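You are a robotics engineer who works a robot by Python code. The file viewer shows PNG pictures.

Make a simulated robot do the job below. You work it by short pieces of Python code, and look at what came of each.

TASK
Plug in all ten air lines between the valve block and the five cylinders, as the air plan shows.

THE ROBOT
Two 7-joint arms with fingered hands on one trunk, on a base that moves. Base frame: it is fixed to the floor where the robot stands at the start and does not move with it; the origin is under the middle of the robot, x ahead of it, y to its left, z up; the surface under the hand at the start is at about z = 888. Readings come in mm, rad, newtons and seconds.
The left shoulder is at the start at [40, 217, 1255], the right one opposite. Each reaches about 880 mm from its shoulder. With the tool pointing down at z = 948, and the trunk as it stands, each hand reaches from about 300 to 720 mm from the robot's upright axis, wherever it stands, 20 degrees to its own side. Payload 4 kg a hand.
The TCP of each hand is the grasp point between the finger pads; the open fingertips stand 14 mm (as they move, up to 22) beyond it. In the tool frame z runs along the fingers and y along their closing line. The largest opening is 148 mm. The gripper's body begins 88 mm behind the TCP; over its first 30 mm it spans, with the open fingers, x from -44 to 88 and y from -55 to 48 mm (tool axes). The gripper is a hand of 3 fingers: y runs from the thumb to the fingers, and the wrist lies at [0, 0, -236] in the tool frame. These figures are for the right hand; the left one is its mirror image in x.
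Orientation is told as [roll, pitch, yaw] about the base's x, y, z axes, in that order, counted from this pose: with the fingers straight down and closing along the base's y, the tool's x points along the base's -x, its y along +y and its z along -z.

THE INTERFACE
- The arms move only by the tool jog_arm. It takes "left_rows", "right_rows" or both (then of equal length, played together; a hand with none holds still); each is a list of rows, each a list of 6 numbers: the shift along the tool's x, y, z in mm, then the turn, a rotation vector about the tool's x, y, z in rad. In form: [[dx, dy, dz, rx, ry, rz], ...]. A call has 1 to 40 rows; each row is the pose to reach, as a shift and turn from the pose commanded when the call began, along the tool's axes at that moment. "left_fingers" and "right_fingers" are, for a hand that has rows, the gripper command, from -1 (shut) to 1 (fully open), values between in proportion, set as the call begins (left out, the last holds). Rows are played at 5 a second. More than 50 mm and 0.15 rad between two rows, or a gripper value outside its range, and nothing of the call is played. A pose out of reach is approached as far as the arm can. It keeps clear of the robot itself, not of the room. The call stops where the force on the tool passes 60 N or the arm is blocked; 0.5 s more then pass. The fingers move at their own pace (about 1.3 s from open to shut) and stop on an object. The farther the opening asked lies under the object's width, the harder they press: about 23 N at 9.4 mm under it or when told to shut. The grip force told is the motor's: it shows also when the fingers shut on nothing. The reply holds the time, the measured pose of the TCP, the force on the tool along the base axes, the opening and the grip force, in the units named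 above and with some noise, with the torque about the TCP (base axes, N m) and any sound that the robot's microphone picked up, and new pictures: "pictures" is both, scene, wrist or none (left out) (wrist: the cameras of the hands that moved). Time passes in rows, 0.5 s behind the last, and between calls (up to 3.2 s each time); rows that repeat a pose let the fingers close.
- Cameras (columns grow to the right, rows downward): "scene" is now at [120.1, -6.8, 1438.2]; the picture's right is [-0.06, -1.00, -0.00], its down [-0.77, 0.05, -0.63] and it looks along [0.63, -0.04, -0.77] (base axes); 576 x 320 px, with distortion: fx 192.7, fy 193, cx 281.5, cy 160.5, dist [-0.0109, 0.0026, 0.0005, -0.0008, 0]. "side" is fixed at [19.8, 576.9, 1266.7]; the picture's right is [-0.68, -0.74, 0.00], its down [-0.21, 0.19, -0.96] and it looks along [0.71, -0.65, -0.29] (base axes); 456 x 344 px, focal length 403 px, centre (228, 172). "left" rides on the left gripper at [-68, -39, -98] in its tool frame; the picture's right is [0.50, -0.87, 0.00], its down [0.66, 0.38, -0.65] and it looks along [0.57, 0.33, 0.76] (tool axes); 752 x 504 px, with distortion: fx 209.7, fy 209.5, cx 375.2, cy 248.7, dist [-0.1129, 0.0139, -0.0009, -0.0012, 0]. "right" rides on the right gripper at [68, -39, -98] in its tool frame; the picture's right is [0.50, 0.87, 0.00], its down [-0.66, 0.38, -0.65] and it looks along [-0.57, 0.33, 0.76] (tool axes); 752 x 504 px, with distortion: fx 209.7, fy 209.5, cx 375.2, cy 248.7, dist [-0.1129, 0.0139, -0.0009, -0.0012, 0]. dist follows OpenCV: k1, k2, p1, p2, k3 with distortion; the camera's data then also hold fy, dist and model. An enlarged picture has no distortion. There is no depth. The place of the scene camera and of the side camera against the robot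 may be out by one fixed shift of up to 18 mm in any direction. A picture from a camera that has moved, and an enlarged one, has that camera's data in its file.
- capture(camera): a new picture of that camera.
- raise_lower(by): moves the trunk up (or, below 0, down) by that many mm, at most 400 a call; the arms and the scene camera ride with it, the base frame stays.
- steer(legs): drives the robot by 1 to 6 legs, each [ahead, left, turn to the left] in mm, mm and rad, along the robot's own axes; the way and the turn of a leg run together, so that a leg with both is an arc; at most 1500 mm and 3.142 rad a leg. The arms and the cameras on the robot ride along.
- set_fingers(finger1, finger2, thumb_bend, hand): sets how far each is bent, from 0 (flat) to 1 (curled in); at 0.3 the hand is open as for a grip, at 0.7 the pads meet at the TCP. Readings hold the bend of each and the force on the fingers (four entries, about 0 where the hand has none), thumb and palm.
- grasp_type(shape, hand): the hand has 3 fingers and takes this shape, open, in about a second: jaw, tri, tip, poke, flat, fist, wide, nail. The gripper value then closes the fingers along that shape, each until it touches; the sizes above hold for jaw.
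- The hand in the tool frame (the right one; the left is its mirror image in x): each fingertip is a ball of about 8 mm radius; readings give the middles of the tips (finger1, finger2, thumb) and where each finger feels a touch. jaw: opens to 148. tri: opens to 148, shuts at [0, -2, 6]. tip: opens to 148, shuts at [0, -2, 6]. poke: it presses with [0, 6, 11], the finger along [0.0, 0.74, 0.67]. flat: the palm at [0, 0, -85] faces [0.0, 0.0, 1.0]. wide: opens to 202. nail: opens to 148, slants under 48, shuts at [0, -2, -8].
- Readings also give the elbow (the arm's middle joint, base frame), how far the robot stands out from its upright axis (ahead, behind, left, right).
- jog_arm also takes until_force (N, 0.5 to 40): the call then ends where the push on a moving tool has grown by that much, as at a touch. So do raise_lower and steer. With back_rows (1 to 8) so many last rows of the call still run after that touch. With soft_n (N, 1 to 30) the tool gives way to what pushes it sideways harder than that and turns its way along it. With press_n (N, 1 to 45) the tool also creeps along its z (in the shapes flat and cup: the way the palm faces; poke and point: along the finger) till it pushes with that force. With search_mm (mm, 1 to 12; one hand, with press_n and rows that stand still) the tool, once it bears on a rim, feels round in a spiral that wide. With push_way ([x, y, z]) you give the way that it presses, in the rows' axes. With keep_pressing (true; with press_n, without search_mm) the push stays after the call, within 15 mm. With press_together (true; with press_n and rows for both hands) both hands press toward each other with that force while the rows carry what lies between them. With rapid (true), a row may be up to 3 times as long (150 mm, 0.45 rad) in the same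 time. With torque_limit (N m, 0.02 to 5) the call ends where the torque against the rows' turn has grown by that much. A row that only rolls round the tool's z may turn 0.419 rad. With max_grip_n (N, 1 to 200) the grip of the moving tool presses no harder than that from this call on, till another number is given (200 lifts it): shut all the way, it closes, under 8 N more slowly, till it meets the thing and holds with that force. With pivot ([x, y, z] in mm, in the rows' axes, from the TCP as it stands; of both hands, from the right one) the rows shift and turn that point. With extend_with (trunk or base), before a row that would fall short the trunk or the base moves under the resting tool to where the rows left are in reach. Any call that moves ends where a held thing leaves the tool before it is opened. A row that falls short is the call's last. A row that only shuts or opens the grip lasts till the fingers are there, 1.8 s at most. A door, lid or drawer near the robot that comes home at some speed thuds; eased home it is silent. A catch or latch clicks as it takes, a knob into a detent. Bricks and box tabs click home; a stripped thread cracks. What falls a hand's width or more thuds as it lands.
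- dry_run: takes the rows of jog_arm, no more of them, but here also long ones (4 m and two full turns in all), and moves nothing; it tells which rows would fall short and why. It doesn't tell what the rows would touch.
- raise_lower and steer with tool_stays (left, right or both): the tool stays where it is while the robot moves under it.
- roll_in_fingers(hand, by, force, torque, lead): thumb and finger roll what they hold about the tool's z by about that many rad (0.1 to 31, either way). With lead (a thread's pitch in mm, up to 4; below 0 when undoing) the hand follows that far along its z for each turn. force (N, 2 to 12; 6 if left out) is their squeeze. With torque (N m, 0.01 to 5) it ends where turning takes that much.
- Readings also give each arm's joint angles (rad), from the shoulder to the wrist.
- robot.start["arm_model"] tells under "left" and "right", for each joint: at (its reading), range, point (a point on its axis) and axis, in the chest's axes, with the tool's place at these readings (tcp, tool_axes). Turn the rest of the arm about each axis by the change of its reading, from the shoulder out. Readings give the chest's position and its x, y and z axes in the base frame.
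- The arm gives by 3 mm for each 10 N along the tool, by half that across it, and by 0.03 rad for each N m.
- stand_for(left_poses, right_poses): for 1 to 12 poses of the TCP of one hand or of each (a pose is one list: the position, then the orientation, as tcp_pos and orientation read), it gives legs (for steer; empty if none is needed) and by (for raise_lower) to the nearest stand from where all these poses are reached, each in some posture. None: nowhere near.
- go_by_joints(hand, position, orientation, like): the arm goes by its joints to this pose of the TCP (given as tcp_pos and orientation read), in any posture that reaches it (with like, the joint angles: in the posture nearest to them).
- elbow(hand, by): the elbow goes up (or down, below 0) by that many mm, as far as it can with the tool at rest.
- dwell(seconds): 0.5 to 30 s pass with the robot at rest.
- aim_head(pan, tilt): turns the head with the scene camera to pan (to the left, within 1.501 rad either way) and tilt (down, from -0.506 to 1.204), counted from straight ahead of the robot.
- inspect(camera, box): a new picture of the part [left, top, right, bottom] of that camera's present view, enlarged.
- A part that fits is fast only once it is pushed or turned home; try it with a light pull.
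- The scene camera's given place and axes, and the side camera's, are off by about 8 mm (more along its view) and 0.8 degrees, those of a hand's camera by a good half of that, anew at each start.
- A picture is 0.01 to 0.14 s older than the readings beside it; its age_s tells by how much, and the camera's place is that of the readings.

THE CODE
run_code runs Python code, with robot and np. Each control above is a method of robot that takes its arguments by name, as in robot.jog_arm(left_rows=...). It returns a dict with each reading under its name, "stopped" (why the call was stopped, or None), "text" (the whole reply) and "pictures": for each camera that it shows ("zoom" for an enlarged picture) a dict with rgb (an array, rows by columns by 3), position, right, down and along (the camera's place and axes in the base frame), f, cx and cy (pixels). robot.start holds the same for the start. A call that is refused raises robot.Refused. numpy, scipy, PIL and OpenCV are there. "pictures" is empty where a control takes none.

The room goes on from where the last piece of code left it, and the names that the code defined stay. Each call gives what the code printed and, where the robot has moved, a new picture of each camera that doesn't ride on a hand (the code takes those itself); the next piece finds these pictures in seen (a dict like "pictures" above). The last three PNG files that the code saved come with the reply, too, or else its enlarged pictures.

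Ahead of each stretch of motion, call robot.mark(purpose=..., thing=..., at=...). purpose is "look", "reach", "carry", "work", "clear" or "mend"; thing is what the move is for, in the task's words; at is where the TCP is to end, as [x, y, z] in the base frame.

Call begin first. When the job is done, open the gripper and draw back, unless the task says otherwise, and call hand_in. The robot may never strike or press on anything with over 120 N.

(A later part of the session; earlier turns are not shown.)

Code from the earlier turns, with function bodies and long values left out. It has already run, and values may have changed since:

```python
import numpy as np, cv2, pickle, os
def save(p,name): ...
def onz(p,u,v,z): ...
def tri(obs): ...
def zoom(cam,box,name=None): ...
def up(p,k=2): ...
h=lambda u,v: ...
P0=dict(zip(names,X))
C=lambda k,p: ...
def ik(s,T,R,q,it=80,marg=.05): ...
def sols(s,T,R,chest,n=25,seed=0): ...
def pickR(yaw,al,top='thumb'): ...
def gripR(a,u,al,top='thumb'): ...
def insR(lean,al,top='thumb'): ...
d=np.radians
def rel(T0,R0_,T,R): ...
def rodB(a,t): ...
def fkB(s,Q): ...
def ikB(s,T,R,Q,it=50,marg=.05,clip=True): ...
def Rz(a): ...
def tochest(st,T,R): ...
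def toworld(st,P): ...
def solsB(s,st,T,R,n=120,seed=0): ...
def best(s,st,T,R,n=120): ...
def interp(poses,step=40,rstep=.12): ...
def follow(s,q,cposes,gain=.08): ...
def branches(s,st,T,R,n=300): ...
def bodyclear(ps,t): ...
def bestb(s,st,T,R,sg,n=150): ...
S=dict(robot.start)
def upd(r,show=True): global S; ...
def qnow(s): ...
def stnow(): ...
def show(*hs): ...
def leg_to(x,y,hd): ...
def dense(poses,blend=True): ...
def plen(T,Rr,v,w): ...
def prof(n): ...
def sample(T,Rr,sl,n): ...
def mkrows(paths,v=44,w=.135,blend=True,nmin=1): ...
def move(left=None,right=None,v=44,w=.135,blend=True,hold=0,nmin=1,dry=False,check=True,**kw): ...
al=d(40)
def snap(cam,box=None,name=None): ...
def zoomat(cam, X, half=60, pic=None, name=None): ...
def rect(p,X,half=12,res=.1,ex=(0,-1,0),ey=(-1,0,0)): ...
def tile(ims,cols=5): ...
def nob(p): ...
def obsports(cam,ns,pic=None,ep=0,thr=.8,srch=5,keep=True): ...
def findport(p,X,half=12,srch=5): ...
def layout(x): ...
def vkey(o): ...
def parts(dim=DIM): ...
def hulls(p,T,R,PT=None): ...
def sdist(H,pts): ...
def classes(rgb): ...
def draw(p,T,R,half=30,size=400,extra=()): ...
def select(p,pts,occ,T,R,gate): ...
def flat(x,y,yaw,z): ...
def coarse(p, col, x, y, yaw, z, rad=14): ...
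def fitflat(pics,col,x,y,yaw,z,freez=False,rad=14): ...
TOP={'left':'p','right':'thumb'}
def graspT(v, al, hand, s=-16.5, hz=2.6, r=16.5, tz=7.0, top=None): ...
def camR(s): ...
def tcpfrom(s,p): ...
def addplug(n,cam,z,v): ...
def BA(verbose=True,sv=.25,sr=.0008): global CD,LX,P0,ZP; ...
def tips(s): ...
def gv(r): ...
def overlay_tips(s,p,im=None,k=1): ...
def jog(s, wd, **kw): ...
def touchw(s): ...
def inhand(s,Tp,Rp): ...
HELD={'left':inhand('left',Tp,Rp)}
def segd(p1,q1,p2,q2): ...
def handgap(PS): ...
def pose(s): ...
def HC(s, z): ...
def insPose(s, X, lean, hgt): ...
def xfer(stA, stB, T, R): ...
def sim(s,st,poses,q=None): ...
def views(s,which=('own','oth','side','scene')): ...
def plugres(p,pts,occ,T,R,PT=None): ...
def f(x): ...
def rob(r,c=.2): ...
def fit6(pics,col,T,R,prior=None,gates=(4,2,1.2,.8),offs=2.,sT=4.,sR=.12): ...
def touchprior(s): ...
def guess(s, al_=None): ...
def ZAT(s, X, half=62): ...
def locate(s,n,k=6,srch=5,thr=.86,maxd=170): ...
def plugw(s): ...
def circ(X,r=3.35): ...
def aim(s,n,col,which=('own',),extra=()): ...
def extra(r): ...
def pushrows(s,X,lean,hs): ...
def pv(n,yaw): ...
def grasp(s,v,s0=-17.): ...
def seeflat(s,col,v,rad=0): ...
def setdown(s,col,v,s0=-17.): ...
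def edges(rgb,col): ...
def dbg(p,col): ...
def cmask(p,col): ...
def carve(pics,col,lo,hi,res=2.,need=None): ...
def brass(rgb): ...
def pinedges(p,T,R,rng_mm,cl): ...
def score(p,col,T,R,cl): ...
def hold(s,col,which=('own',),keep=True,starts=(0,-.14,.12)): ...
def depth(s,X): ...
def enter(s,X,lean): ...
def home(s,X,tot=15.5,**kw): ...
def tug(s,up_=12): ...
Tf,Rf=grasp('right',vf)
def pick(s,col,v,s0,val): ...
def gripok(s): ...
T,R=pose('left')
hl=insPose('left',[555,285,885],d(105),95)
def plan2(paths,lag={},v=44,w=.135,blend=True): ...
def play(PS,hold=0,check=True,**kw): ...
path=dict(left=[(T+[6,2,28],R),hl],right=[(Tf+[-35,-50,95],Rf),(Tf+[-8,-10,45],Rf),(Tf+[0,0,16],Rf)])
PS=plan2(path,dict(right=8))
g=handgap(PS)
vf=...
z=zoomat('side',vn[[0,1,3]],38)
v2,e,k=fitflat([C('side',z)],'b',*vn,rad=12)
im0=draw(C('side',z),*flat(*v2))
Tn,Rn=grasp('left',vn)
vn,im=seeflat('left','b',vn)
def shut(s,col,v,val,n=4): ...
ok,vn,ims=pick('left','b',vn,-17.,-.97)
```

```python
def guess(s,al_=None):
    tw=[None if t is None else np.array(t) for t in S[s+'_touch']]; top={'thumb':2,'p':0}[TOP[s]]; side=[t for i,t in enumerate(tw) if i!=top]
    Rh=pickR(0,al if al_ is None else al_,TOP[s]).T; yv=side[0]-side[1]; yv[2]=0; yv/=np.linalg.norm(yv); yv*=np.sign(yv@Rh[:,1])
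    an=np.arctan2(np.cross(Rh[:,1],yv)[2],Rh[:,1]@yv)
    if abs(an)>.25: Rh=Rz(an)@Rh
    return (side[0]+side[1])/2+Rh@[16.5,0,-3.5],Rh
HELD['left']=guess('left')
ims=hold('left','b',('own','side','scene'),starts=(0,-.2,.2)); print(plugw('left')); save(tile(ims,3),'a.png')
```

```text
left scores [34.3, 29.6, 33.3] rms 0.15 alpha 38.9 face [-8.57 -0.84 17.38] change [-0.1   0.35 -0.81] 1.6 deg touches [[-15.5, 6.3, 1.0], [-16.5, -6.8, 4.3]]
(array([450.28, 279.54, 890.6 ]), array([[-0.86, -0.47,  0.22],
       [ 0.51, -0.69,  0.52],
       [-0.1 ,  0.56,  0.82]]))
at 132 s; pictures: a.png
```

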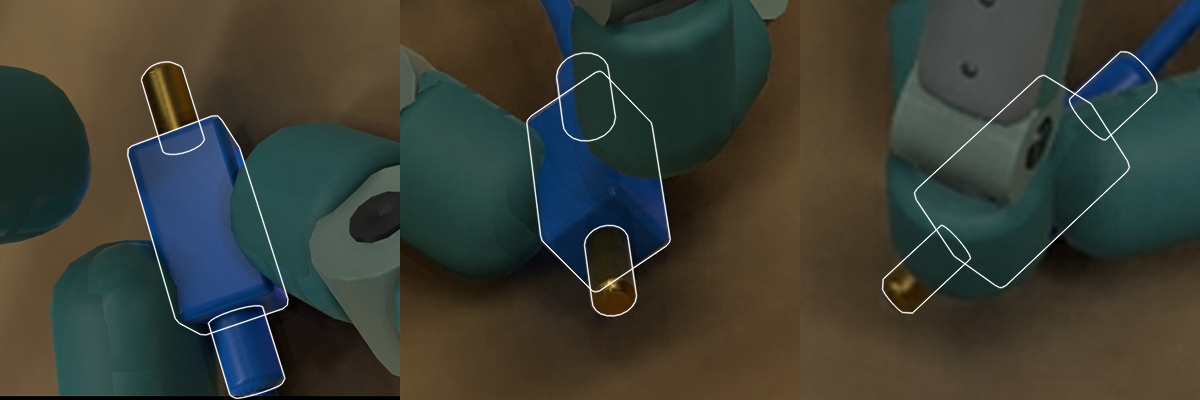

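```python
T,R=pose('left')
hl=insPose('left',[555,285,885],d(105),95)
path=dict(left=[(T+[6,2,28],R),hl],right=[(Tf+[-35,-50,95],Rf),(Tf+[-8,-10,45],Rf),(Tf+[0,0,16],Rf)])
print(sim('left',stnow(),[pose('left')]+path['left']))
n=len(mkrows({'left':path['left']})[1]['left']); PS=plan2(path,dict(right=n-7)); g=handgap(PS); print(g)
if g.min()>160:
    robot.mark(purpose='reach',thing='far plug of the second blue line',at=[float(x) for x in Tf])
    r=play(PS,hold=1); show()
    if r and not r['stopped']:
        vf,im=seeflat('right','b',vf); ims=[im]+hold('left','b'); save(tile(ims,2),'a.png')
```

```text
(array([ 1.27,  0.49, -1.25,  1.81, -1.91,  1.38,  0.83]), np.float64(0.13), np.float64(0.0))
[178. 171. 174. 181. 192. 206. 222. 231. 234. 231. 226. 219. 210. 203. 201.]
left T [552.2 288.8 998.5] F [-0.9, 0.1, -0.4] tq [-0.03, 0.01, -0.02] w 18.1 gf 17.8 q [ 1.28  0.49 -1.26  1.86 -1.93  1.37  0.88]
   tips [[-21.5, 13.0, 5.6], [-1.3, 11.4, -0.7], [0.1, -12.2, 2.6]] ff [0.0, 17.7, 0.0, 0.0, 17.7, 0.0] bend [0.61, 0.73, 0.66] [('left_touch', [None, [-0.8, 6.5, 3.6], [-1.2, -7.2, 3.8]])]
right T [932.8 255.6 912.9] F [0.3, 0.5, 0.0] tq [0.0, -0.02, 0.01] w 21.6 gf 0.1 q [ 1.2   0.17 -1.17  0.79  0.65 -1.26 -1.64]
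   tips [[16.9, 9.6, 5.6], [-16.5, 8.9, 6.2], [-0.1, -19.5, 6.2]] ff [0.0, 0.1, 0.0, 0.0, 0.0, 0.0] bend [0.64, 0.64, 0.64] []
t 135.7 base [105.2, 168.3, 0.341] 1213.8
plug [943.14 253.99] yaw -3.2 rms 0.09 365 shift [-6.86 -1.11] -1.1
left scores [4.9, 4.3, 5.0] rms 0.22 alpha 39.8 face [-9.04 -0.96 17.29] change [-0.48 -0.12 -0.08] 0.9 deg touches [[-16.1, 7.1, 0.9], [-15.1, -6.2, 4.0]]
at 136 s; pictures: scene, side, a.png
```

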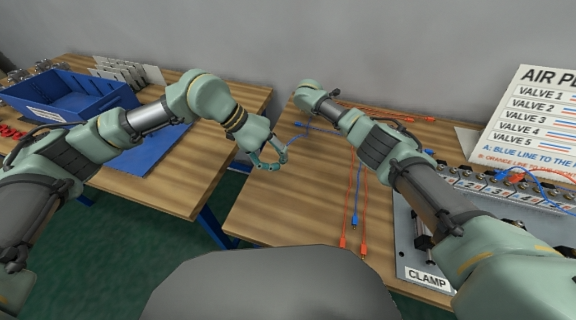

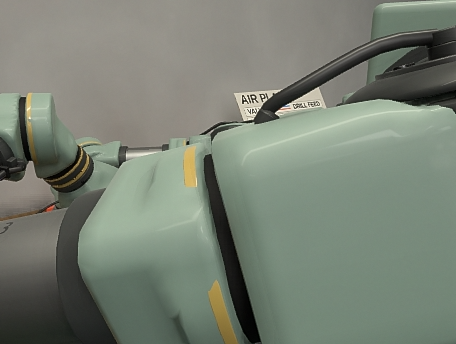

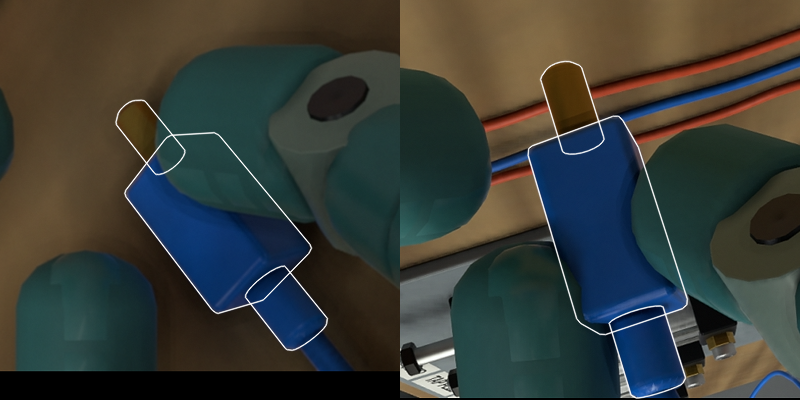

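```python
def shut(s,col,v,val,n=3):
    r=jog(s,[[0,0,0]]*n,**{s+'_fingers':val}); print('shut ff',S[s+'_finger forces'],'bend',S[s+'_bend'],'w',S[s+'_grip_width'],'F',S[s+'_ft_force'])
    if s=='left':
        r=upd(robot.set_fingers(hand='left',finger1=.675)); print('eased ff',S[s+'_finger forces'],'bend',S[s+'_bend'],'F',S[s+'_ft_force'])
    HELD[s]=guess(s,d(38)); return hold(s,col,('own',))
ok,vf,ims=pick('right','b',vf,-17.,-.95); show('right'); save(tile(ims,2),'a.png')
save(up(zoomat('scene',[800,280,900],70)),'b.png')
```

```text
plug [943.1  255.82] yaw -3.0 rms 0.10 431 shift [-0.04  1.83] 0.2
F [1.4, -0.8, 3.0] ff [1.9, 0.9, 0.0, 0.0, 0.0, 0.0] tips mid in plug frame [-17.42   1.11   3.44] z 897.9560164304987
shut ff [16.1, 15.9, 0.0, 0.0, 9.3, 0.0] bend [0.69, 0.69, 0.68] w 11.6 F [0.4, 0.4, -0.4]
right scores [-4.2, -4.5, -3.8] rms 0.11 alpha 36.2 face [-0.11 -3.26 19.99] change [ 0.19  0.6  -0.31] 1.9 deg touches [[-16.2, -5.9, 3.4], [-15.8, 6.4, 3.2], [-12.6, 0.1, 6.6]]
right T [924.8 256.5 897.3] F [0.4, 0.4, -0.4] tq [0.0, 0.01, 0.02] w 11.6 gf 18.4 q [ 1.17  0.16 -1.17  0.8   0.61 -1.25 -1.59]
   tips [[11.0, 3.3, 4.6], [-11.3, 3.1, 4.7], [0.2, -6.1, 1.5]] ff [16.1, 15.9, 0.0, 0.0, 9.3, 0.0] bend [0.69, 0.69, 0.68] [('right_touch', [[5.8, 3.3, 4.8], [-6.4, 3.8, 5.5], [-0.4, -1.2, 5.9]])]
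t 139.4 base [105.2, 168.3, 0.341] 1213.8
at 139 s; pictures: scene, side, a.png, b.png
```

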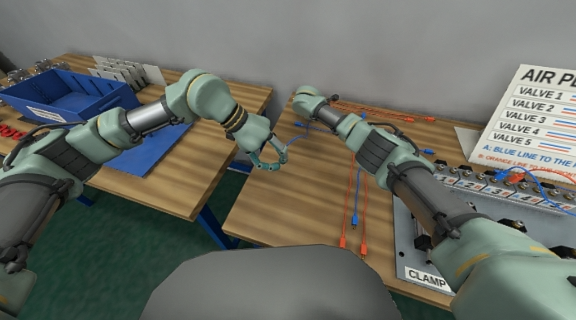

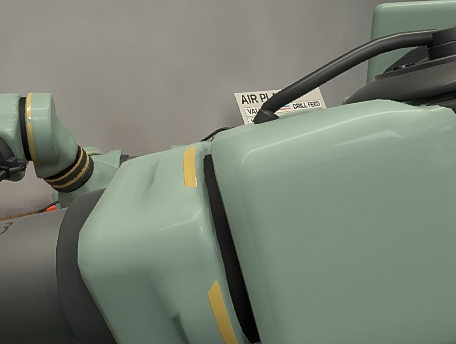

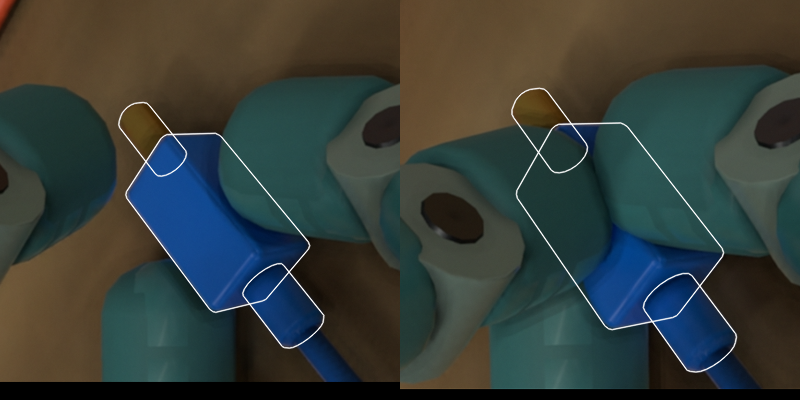

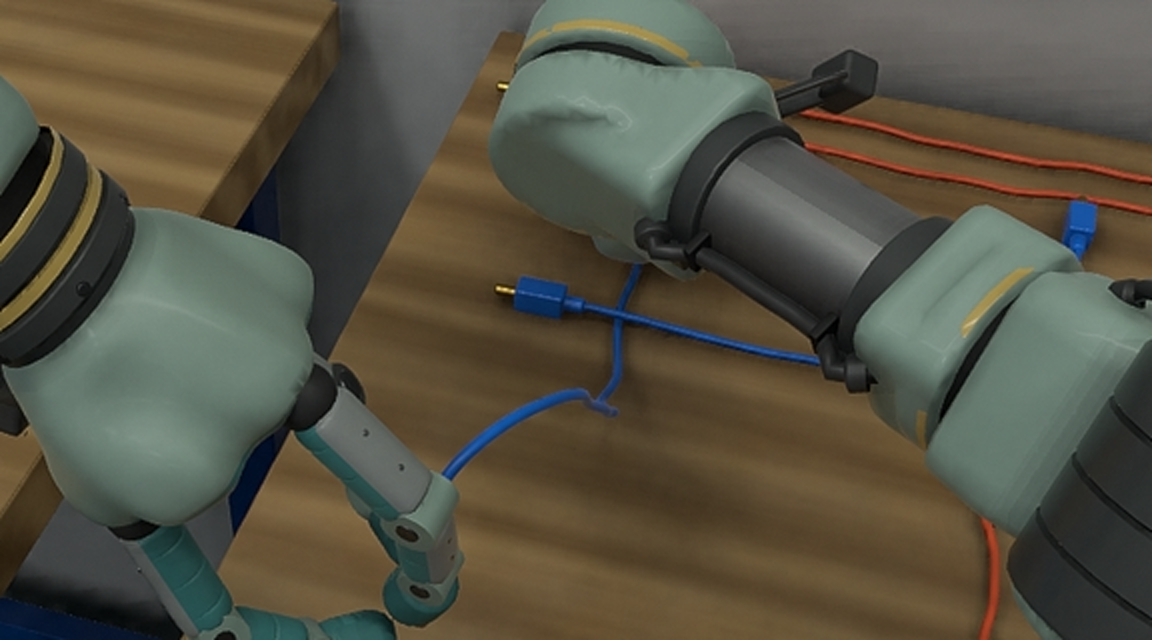

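```python
T,R=pose('right'); hl=insPose('left',[490,425,885],d(112),130)
path=dict(right=[(T+[-8,14,14],R),(np.array([865,355,935.]),pickR(d(12),al))],left=[hl])
rows,PS=mkrows(path,v=30); print(handgap(PS),sim('right',stnow(),[pose('right')]+path['right']))
robot.mark(purpose='carry',thing='second blue line, out from under the crossing line',at=[865,355,935])
r=move(**path,v=30); show()
save(up(zoomat('scene',[800,300,900],80)),'b.png')
```

```text
[193. 197. 202. 209. 217. 225. 229.] (array([ 1.19,  0.11, -1.2 ,  0.96,  0.71, -1.3 , -1.7 ]), np.float64(0.51), np.float64(0.0))
left T [ 487.8  429.9 1034.9] F [1.2, 0.3, -0.7] tq [-0.01, -0.04, -0.03] w 19.1 gf 16.6 q [ 1.26  0.91 -1.13  2.03 -1.76  1.42  0.75]
   tips [[-22.7, 13.9, 5.4], [-14.0, -1.6, -14.3], [1.1, -12.2, 3.0]] ff [1.5, 14.8, 0.0, 0.0, 16.6, 0.0] bend [0.6, 0.84, 0.66] [('left_touch', [[-17.5, 10.1, 5.7], [-2.4, -0.2, -11.4], [-0.7, -7.9, 0.5]])]
right T [866.7 355.7 934.2] F [-1.0, -0.2, 0.5] tq [0.01, -0.01, -0.03] w 10.9 gf 17.0 q [ 1.18  0.13 -1.16  1.03  0.7  -1.36 -1.68]
   tips [[10.9, 4.0, 4.6], [-11.4, 4.1, 4.7], [0.1, -4.8, 2.2]] ff [18.2, 17.9, 0.0, 0.1, 5.4, 0.0] bend [0.69, 0.69, 0.68] [('right_touch', [[6.9, 4.0, 5.1], [-6.2, 4.0, 4.6], [0.0, -0.9, 6.2]])]
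t 142.2 base [105.2, 168.3, 0.341] 1214.0
at 142 s; pictures: scene, side, b.png
```

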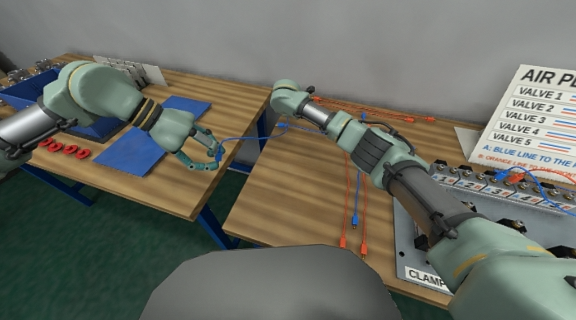

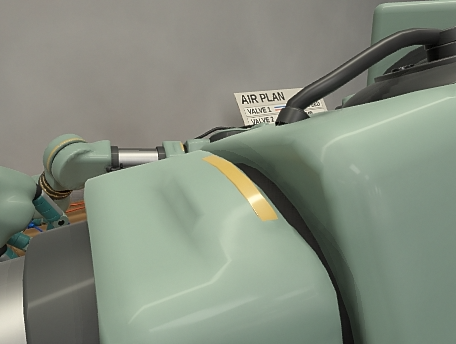

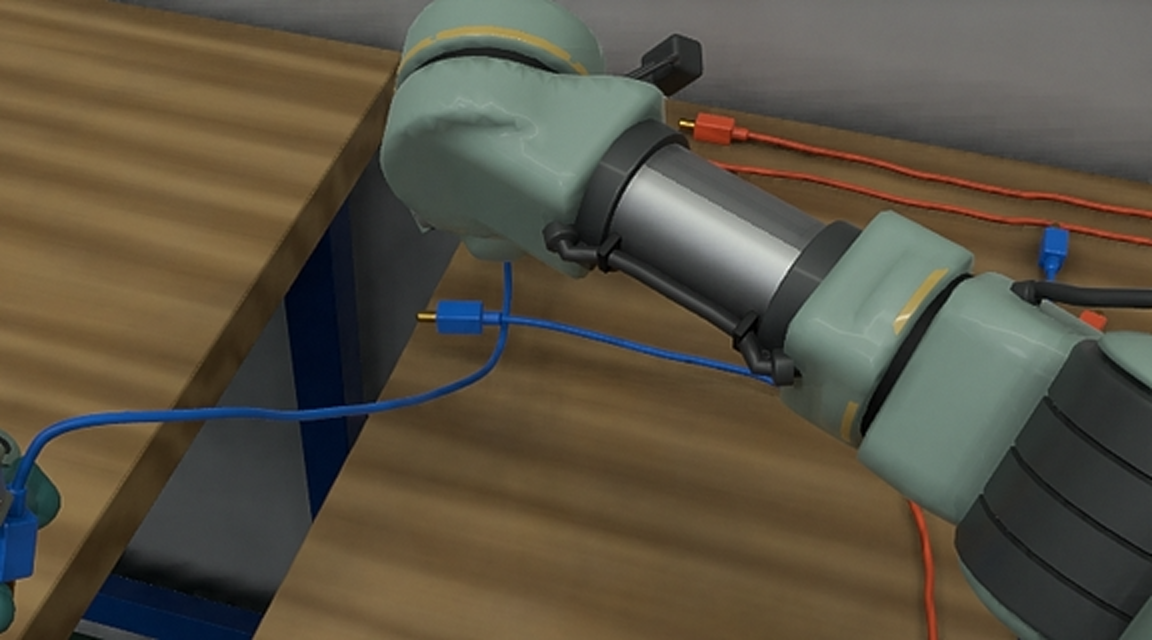

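```python
T,R=pose('left')
save(up(zoom('left',[300,165,480,286])),'a.png'); save(up(zoomat('scene',T,48)),'b.png'); snap('right',name='c.png');
```

```text
at 148 s; pictures: a.png, b.png, c.png
```

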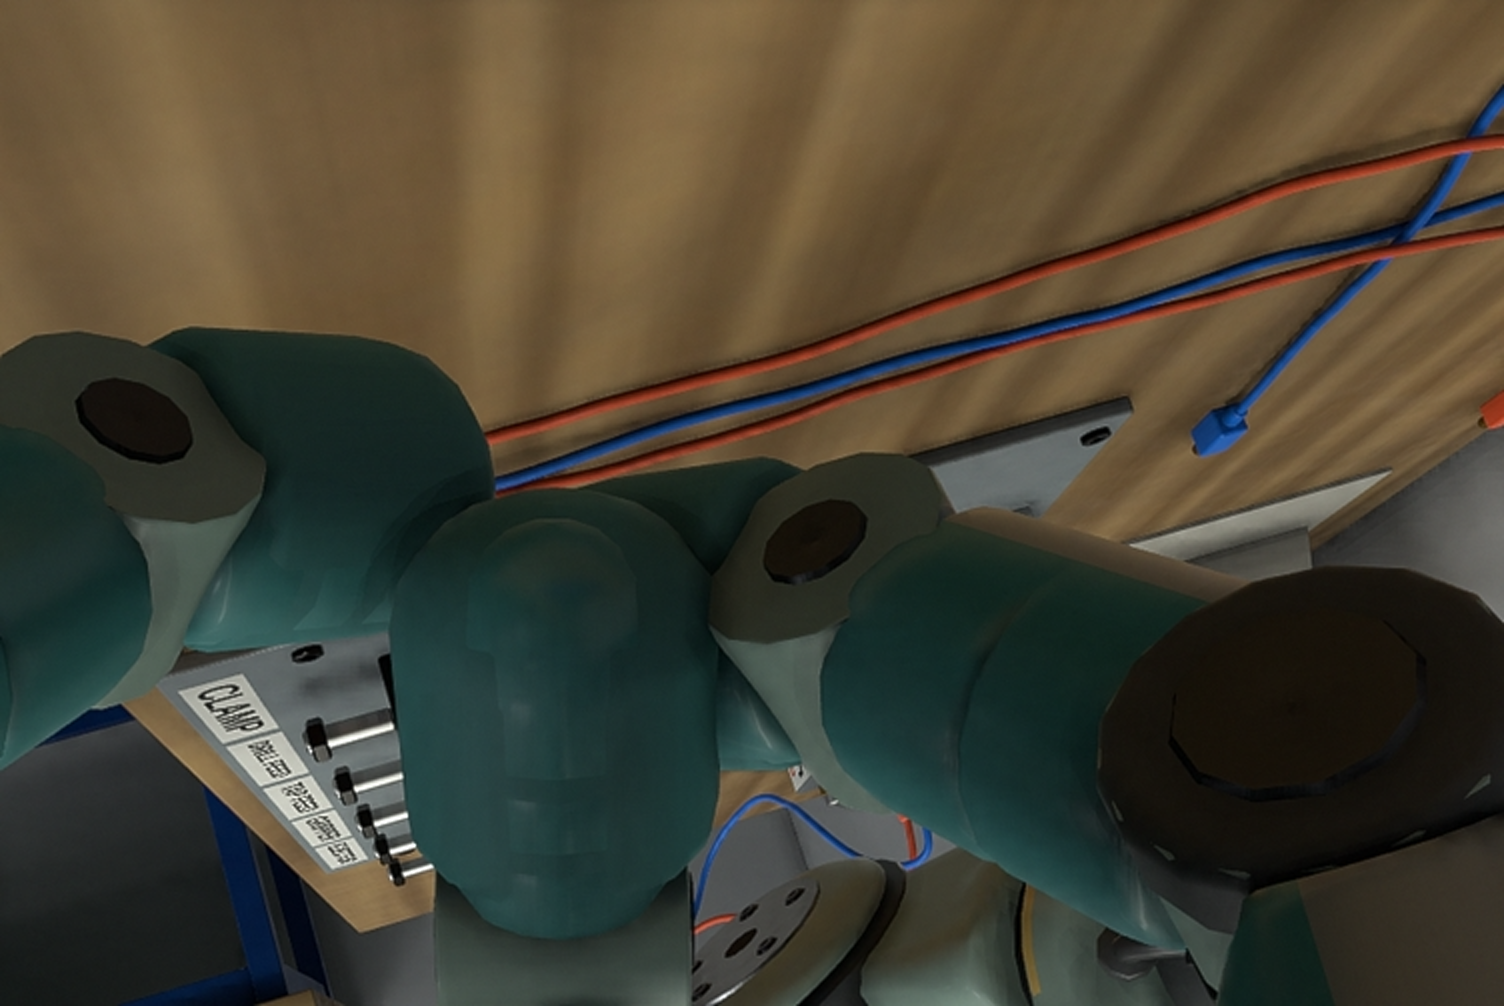

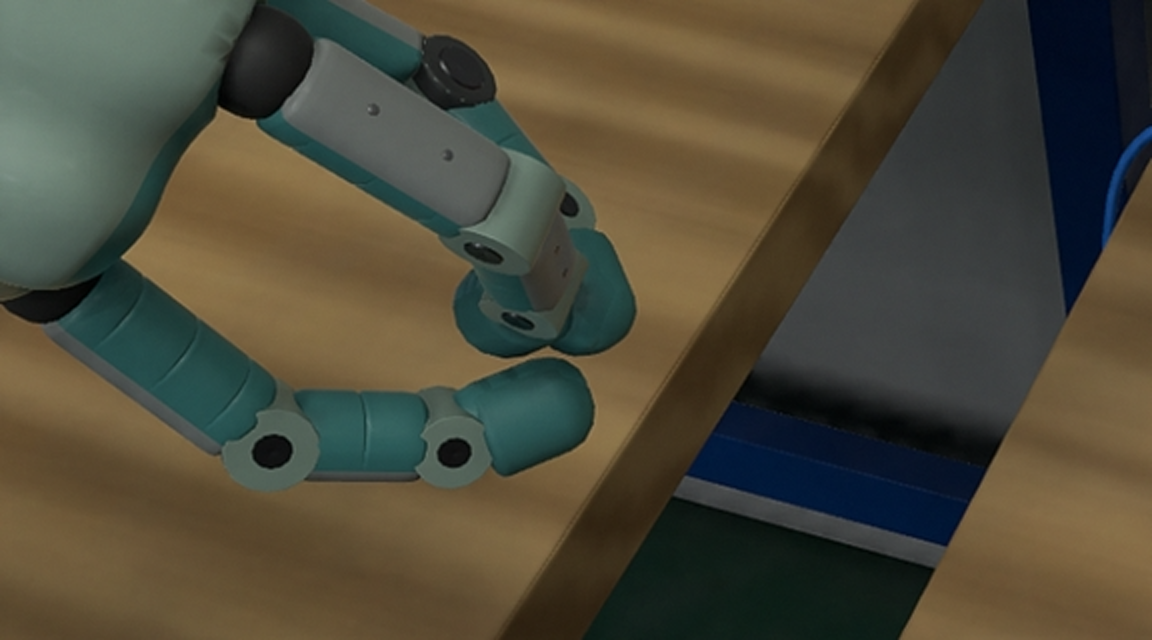

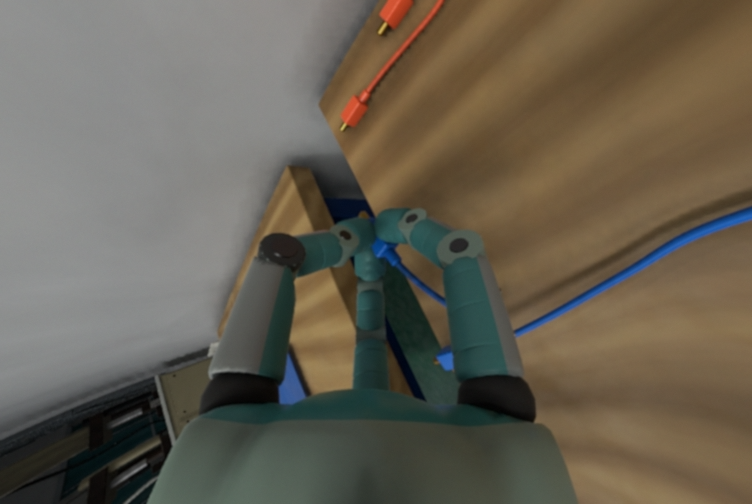

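```python
HELD.pop('left',None)
save(up(zoom('scene',[200,90,340,230])),'a.png'); snap('left',name='b.png'); snap('side',name='c.png');
```

```text
at 152 s; pictures: a.png, b.png, c.png
```

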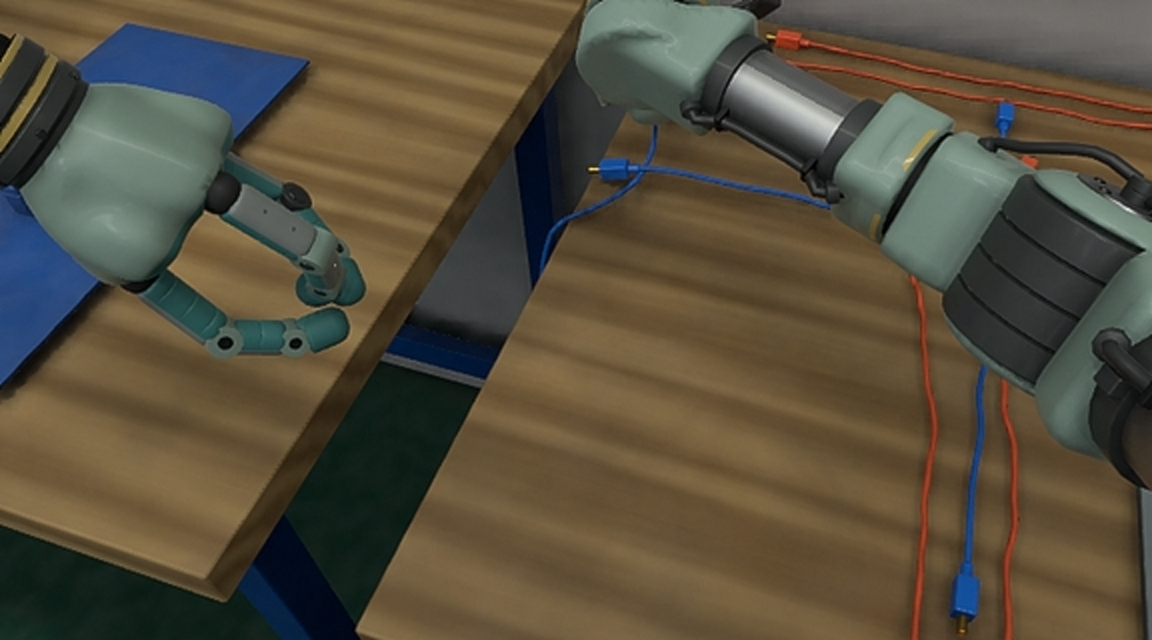

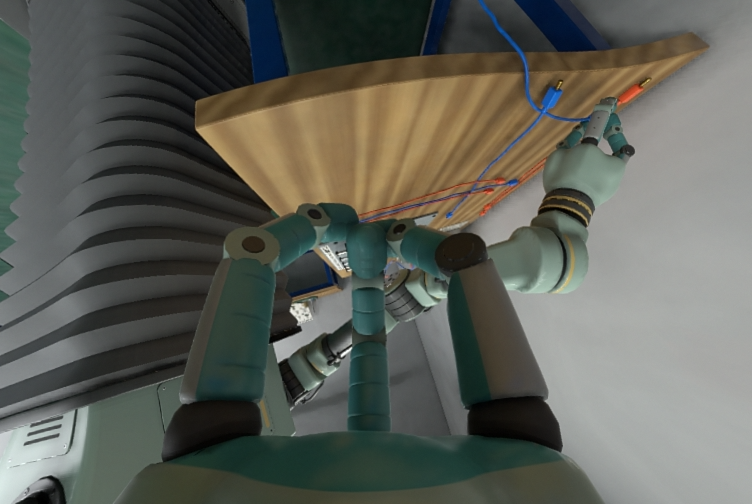

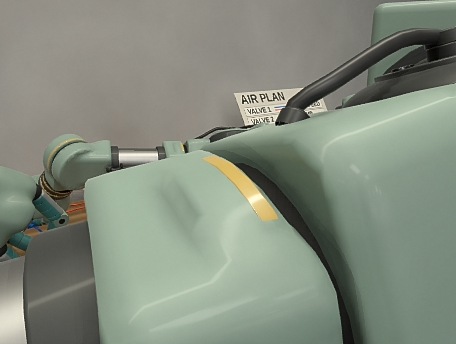

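```python
za=C('scene',zoom('scene',[200,90,340,230])); pl=HC('left',snap('left'))
print('own table edge',[onz(za,*h(*uv),880) for uv in [(357,630),(540,275),(620,130)]])
sc0=C('scene',robot.start['pictures']['scene'])
print('left table corner',tri([(za,*h(208,578)),(sc0,99,228)]))
for z_ in (880,900,920): print(z_,[onz(za,*h(*uv),z_) for uv in [(208,578),(400,290),(585,0),(308,62),(0,385)]])
print('L7 plug',tri([(za,*h(613,168)),(pl,552,98)]),'tip',tri([(za,*h(590,170)),(pl,562,80)]),'edge point',tri([(za,*h(555,225)),(pl,521,52)]))
zb=zoom('left',[430,0,660,154]); save(up(zb),'a.png')
r=robot.dwell(seconds=.5) if False else None
```

```text
own table edge [array([369.15, 401.96, 880.  ]), array([660.86, 393.45, 880.  ]), array([849.56, 383.39, 880.  ])]
left table corner (array([379.53, 524.26, 845.69]), [3.553265518463452, 3.553265518463366])
880 [array([373.22, 502.39, 880.  ]), array([616.62, 491.48, 880.  ]), array([1049.93,  480.49,  880.  ]), array([866.68, 707.94, 880.  ]), array([457.83, 722.78, 880.  ])]
900 [array([367.65, 490.46, 900.  ]), array([601.41, 479.98, 900.  ]), array([1017.56,  469.42,  900.  ]), array([841.57, 687.87, 900.  ]), array([448.91, 702.13, 900.  ])]
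920 [array([362.07, 478.54, 920.  ]), array([586.2 , 468.49, 920.  ]), array([985.2 , 458.36, 920.  ]), array([816.46, 667.81, 920.  ]), array([439.98, 681.47, 920.  ])]
L7 plug (array([775.85, 368.06, 900.61]), [0.890543516369366, 0.8905435163692194]) tip (array([777.05, 388.92, 893.32]), [1.4958146889572344, 1.495814688957296]) edge point (array([725.2 , 404.32, 864.73]), [4.492189984084822, 4.492189984084991])
at 155 s; pictures: a.png
```

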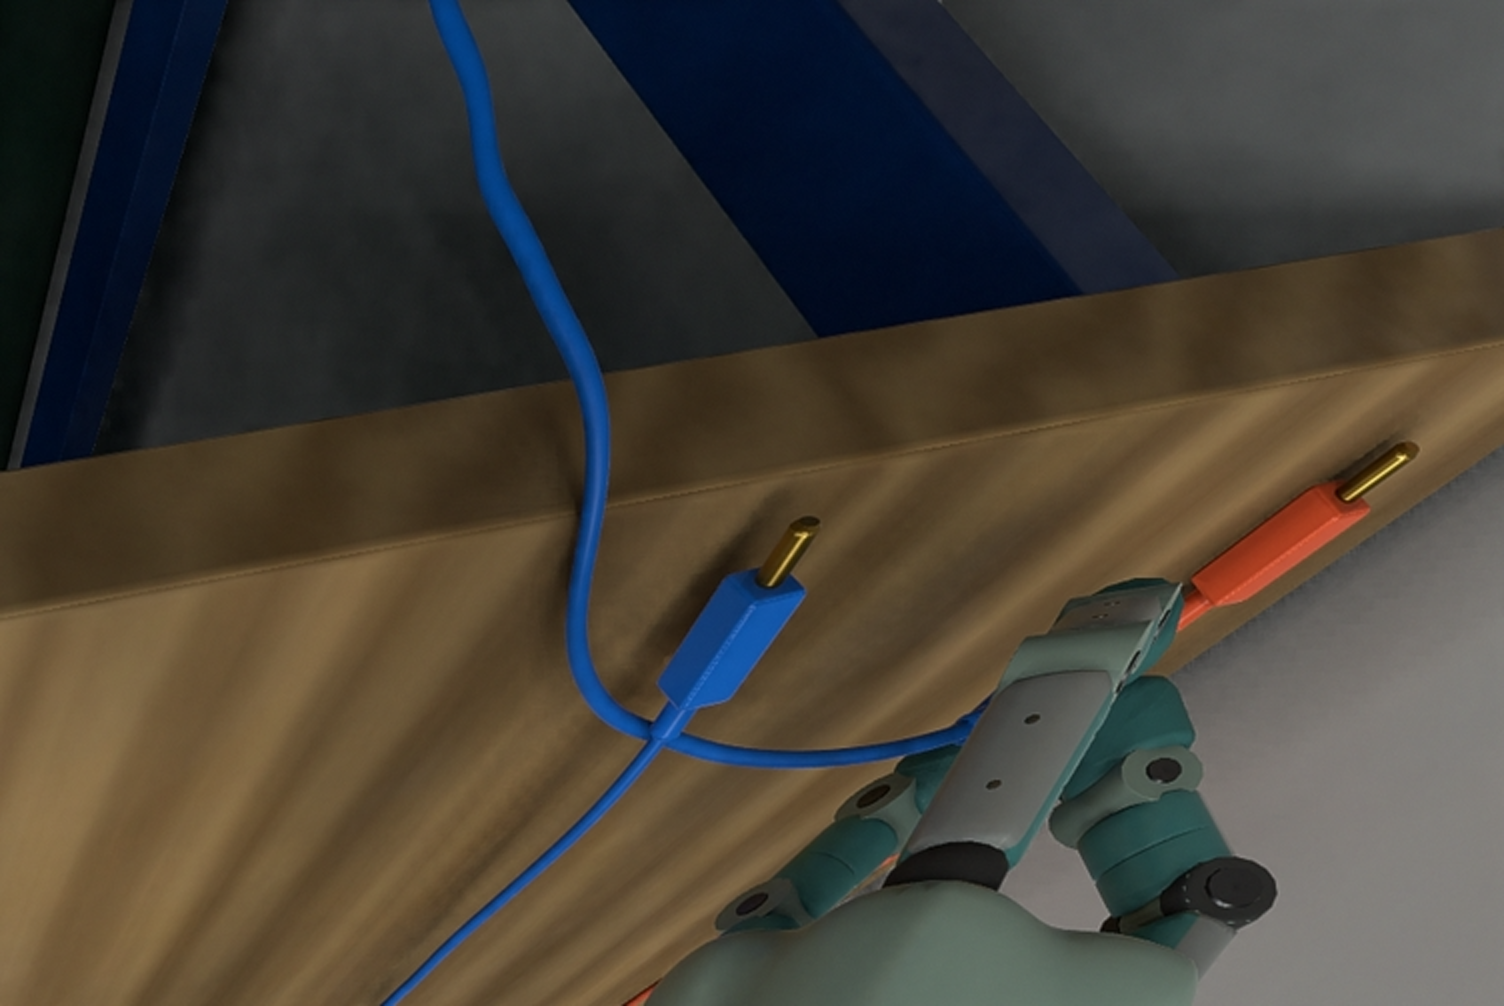

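```python
T,R=pose('right')
path=dict(right=[(np.array([850,362,1040.]),pickR(d(18),al)),(np.array([800,440,1160.]),pickR(d(32),al))])
print(sim('right',stnow(),[pose('right')]+path['right']))
robot.mark(purpose='mend',thing='second blue line, off the crossing line',at=[800,440,1160])
r=move(**path,v=32); show('right')
save(up(zoom('scene',[180,40,340,200])),'a.png'); save(up(zoom('left',[400,0,700,200])),'b.png')
```

```text
(array([ 1.5 ,  0.06, -1.07,  1.13,  1.17, -1.58, -1.96]), np.float64(0.46), np.float64(0.0))
right T [ 800.2  439.1 1159.4] F [-0.3, -0.6, -0.4] tq [0.02, -0.04, -0.02] w 10.6 gf 16.3 q [ 1.49  0.07 -1.02  1.19  1.16 -1.66 -1.93]
   tips [[10.9, 4.0, 4.6], [-10.8, 5.4, 5.1], [0.5, -7.5, 2.7]] ff [18.4, 18.4, 0.0, 0.0, 2.3, 0.0] bend [0.69, 0.69, 0.68] [('right_touch', [[7.3, 4.2, 4.5], [-6.3, 4.0, 5.5], [-0.4, -0.5, 7.5]])]
t 161.0 base [105.2, 168.3, 0.341] 1214.0
at 162 s; pictures: scene, side, a.png, b.png
```

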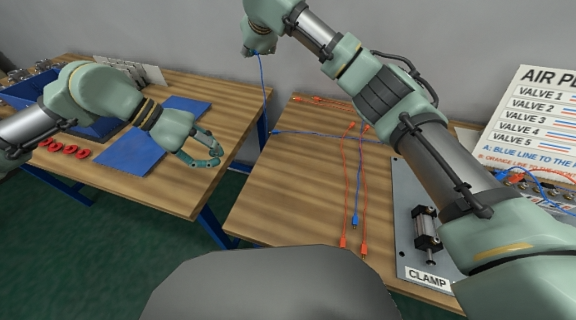

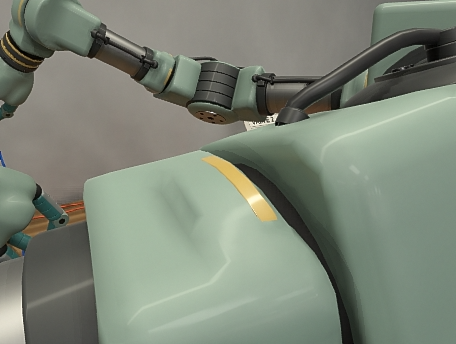

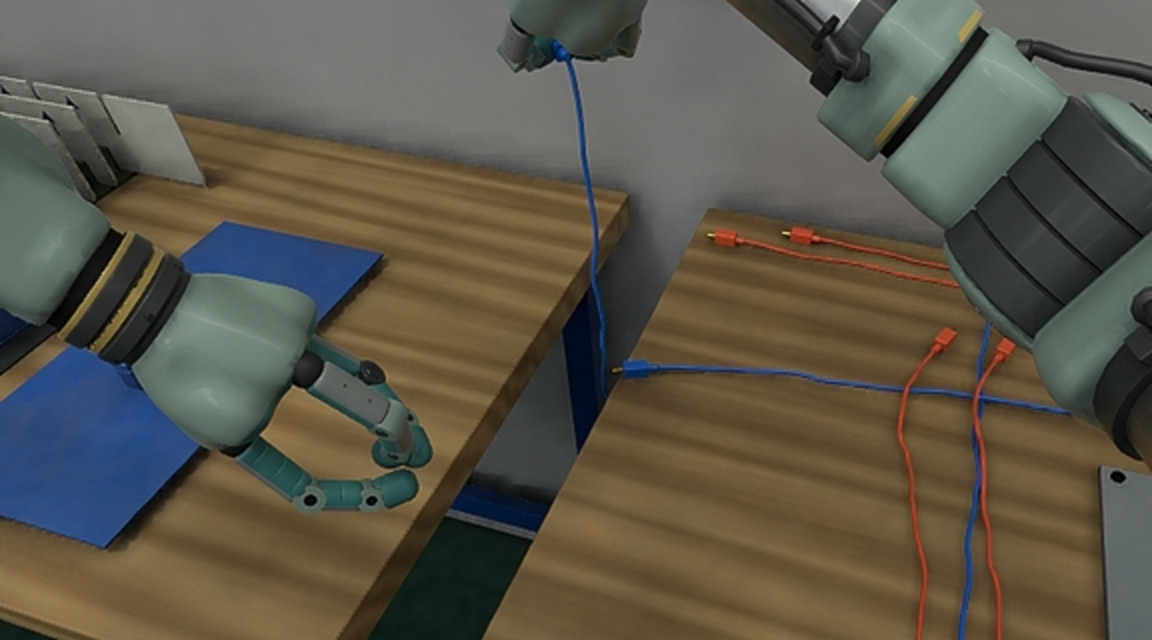

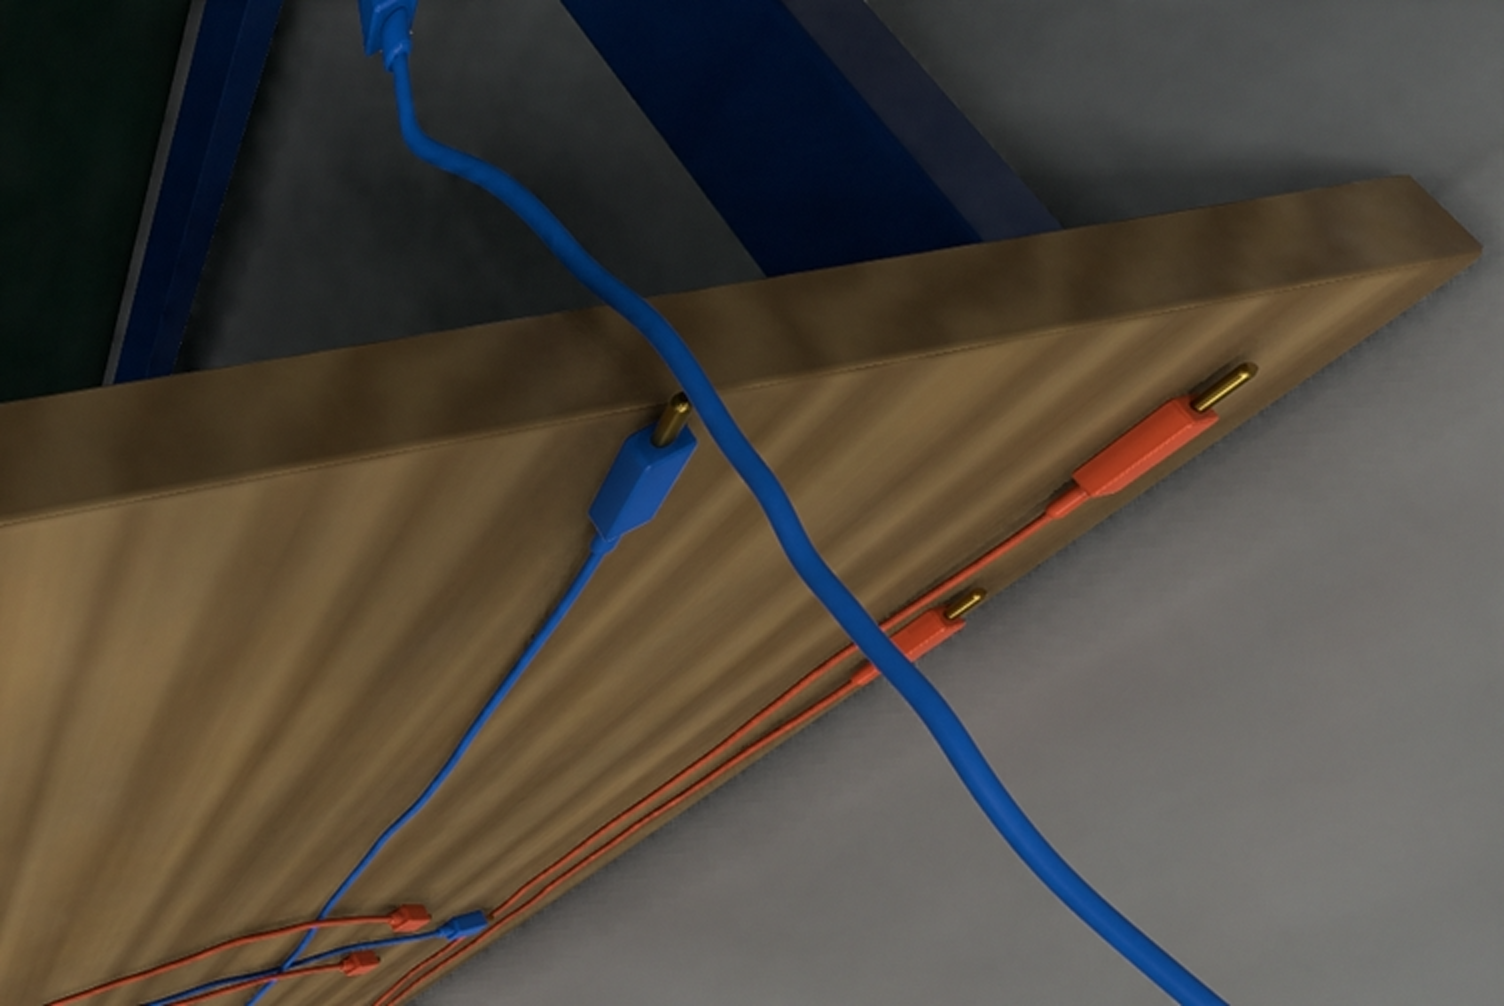

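```python
A=stnow()
for lean in (60,75,90,105,120):
    R=insR(d(lean),d(37),'thumb'); q,mm,w=sim('left',A,[pose('left'),(np.array([580,330,990.]),R)]); print(lean,q,mm,w)
q0_,_,_=sim('left',A,[pose('left'),(np.array([580,330,990.]),insR(d(90),d(37),'thumb'))])
for st in [(80,-380,0,A[3]),(80,-430,0,A[3]),(70,-380,d(-10),A[3])]:
    for lean in (50,65,80):
        p0=xfer(st,A,np.array([580,330,990.]),insR(d(90),d(37),'thumb'))
        print(np.array(st),lean,sim('left',st,[p0,(P0['ejR']+[0,0,20],insR(d(lean),d(37),'thumb'))],q0_))
    print('  right',bestb('right',st,P0['4A']+[0,0,20],insR(d(-85),d(36)),-1))
path=dict(right=[(np.array([760,445,1370.]),pickR(d(34),al)),(np.array([650,330,1425.]),pickR(d(30),al))])
print(sim('right',A,[pose('right')]+path['right'])); move(**path,dry=True)
```

```text
60 [ 1.46  0.23 -1.47  1.06 -1.7   1.97  0.9 ] 0.59 0.0
75 [ 1.38  0.34 -1.33  1.27 -1.74  1.79  1.32] 0.57 0.0
90 [ 1.3   0.42 -1.24  1.47 -1.82  1.64  1.72] 0.55 0.0
105 [ 1.23  0.48 -1.16  1.66 -1.96  1.53  2.12] 0.54 0.0
120 [ 1.16  0.5  -1.1   1.82 -2.17  1.51  2.5 ] 0.5 0.0
[  80. -380.    0. 1214.] 50 (array([ 1.32,  0.09, -1.36,  1.23, -1.78,  1.69,  1.44]), np.float64(0.49), np.float64(0.0))
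[  80. -380.    0. 1214.] 65 (array([ 1.26,  0.18, -1.29,  1.44, -1.89,  1.55,  1.85]), np.float64(0.58), np.float64(0.0))
[  80. -380.    0. 1214.] 80 (array([ 1.2 ,  0.23, -1.25,  1.63, -2.06,  1.45,  2.26]), np.float64(0.63), np.float64(0.0))
  right 0.653276559068845
[  80. -430.    0. 1214.] 50 (array([ 1.32,  0.22, -1.35,  1.34, -1.77,  1.72,  1.42]), np.float64(0.62), np.float64(0.0))
[  80. -430.    0. 1214.] 65 (array([ 1.24,  0.3 , -1.27,  1.54, -1.87,  1.57,  1.81]), np.float64(0.7), np.float64(0.0))
[  80. -430.    0. 1214.] 80 (array([ 1.19,  0.36, -1.23,  1.72, -2.02,  1.47,  2.21]), np.float64(0.76), np.float64(0.0))
  right 0.5601769925285405
[  70.   -380.     -0.17 1214.  ] 50 (array([ 1.29,  0.32, -1.3 ,  1.4 , -1.8 ,  1.66,  1.55]), np.float64(0.72), np.float64(0.0))
[  70.   -380.     -0.17 1214.  ] 65 (array([ 1.22,  0.4 , -1.23,  1.59, -1.91,  1.52,  1.95]), np.float64(0.8), np.float64(0.0))
[  70.   -380.     -0.17 1214.  ] 80 (array([ 1.17,  0.44, -1.2 ,  1.76, -2.08,  1.44,  2.36]), np.float64(0.64), np.float64(0.0))
  right 0.31430315162916816
(array([ 2.07,  0.23, -1.06,  1.43,  2.02, -2.25, -1.4 ]), np.float64(0.31), np.float64(0.0))
11 rows; every row is in reach
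right fingertips at the last pose, as now bent (base frame): [[656.0, 321.0, 1419.0], [645.0, 339.0, 1419.0], [655.0, 333.0, 1428.0]]
at 166 s; pictures: scene, side
```

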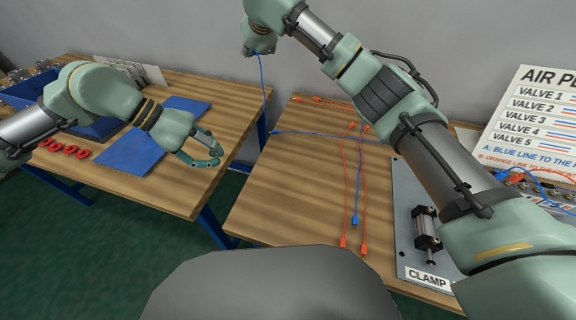

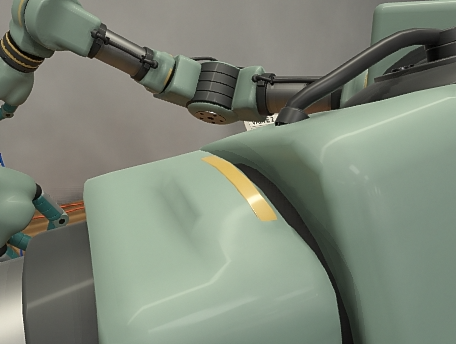

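```python
TOP['left']='thumb'
path['left']=[(np.array([560,440,1000.]),insR(d(100),d(37),'thumb'))]
robot.mark(purpose='mend',thing='loose plug of the second blue line',at=[600,305,990])
r=move(**path,v=24,w=.12,left_fingers=gv(24),hold=3); show()
def findcol(p,col):
    m=(classes(p['rgb'])[col]>0).astype(np.uint8); dt=cv2.distanceTransform(m,cv2.DIST_L2,3); i,j=np.unravel_index(dt.argmax(),dt.shape); return j,i
za=C('scene',zoomat('scene',[610,305,985],60)); zb=ZAT('left',[610,305,985],110)
save(za,'a.png'); save(zb,'b.png')
```

```text
left T [560.5 440.4 998.9] F [0.7, -0.2, 0.3] tq [0.01, -0.01, 0.01] w 31.8 gf 0.1 q [ 1.29  0.68 -1.18  1.58 -1.78  1.64  1.75]
   tips [[-20.8, 10.8, 6.3], [20.7, 11.8, 5.9], [0.0, -24.2, 6.0]] ff [0.0, 0.0, 0.0, 0.0, 0.1, 0.0] bend [0.61, 0.61, 0.62] []
right T [ 650.5  330.7 1426.1] F [-0.2, 0.4, -0.9] tq [-0.05, 0.0, 0.01] w 10.5 gf 16.5 q [ 2.05  0.23 -1.    1.47  2.05 -2.34 -1.33]
   tips [[10.9, 4.0, 4.6], [-10.8, 5.4, 5.1], [0.5, -7.5, 2.7]] ff [18.5, 18.5, 0.0, 0.1, 2.0, 0.0] bend [0.69, 0.69, 0.68] [('right_touch', [[7.6, 4.0, 4.8], [-6.3, 4.3, 5.1], [0.3, -1.7, 6.8]])]
t 170.3 base [105.2, 168.3, 0.341] 1214.0
at 171 s; pictures: scene, side, a.png, b.png
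```

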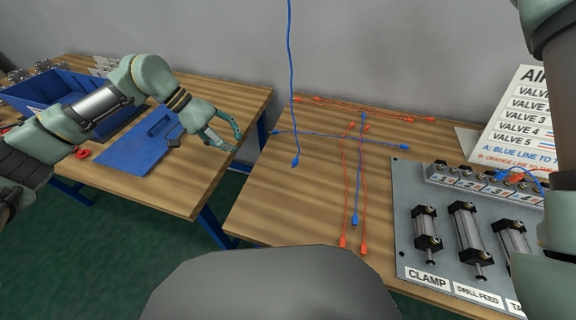

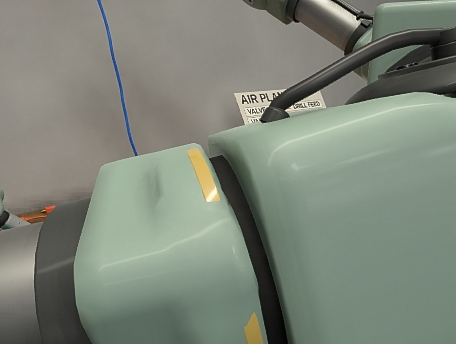

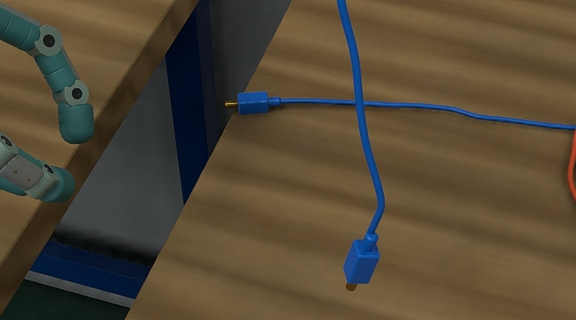

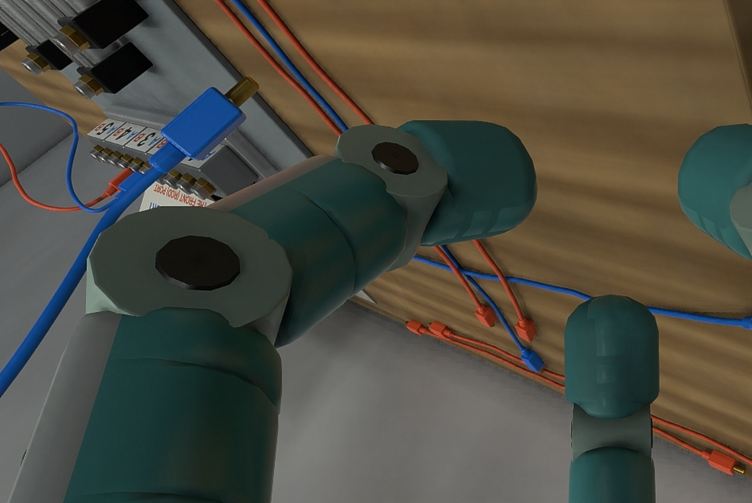

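```python
for i in range(16):
    z=zoom('scene',[230,120,350,187]); u=findcol(z,'b'); print(i,u,end=' | ')
save(z,'a.png')
```

```text
0 (np.int64(151), np.int64(18)) | 1 (np.int64(151), np.int64(12)) | 2 (np.int64(151), np.int64(16)) | 3 (np.int64(151), np.int64(20)) | 4 (np.int64(151), np.int64(16)) | 5 (np.int64(151), np.int64(20)) | 6 (np.int64(151), np.int64(13)) | 7 (np.int64(151), np.int64(17)) | 8 (np.int64(151), np.int64(12)) | 9 (np.int64(151), np.int64(18)) | 10 (np.int64(151), np.int64(18)) | 11 (np.int64(151), np.int64(17)) | 12 (np.int64(151), np.int64(20)) | 13 (np.int64(151), np.int64(19)) | 14 (np.int64(151), np.int64(13)) | 15 (np.int64(151), np.int64(18)) |
at 176 s; pictures: a.png
```

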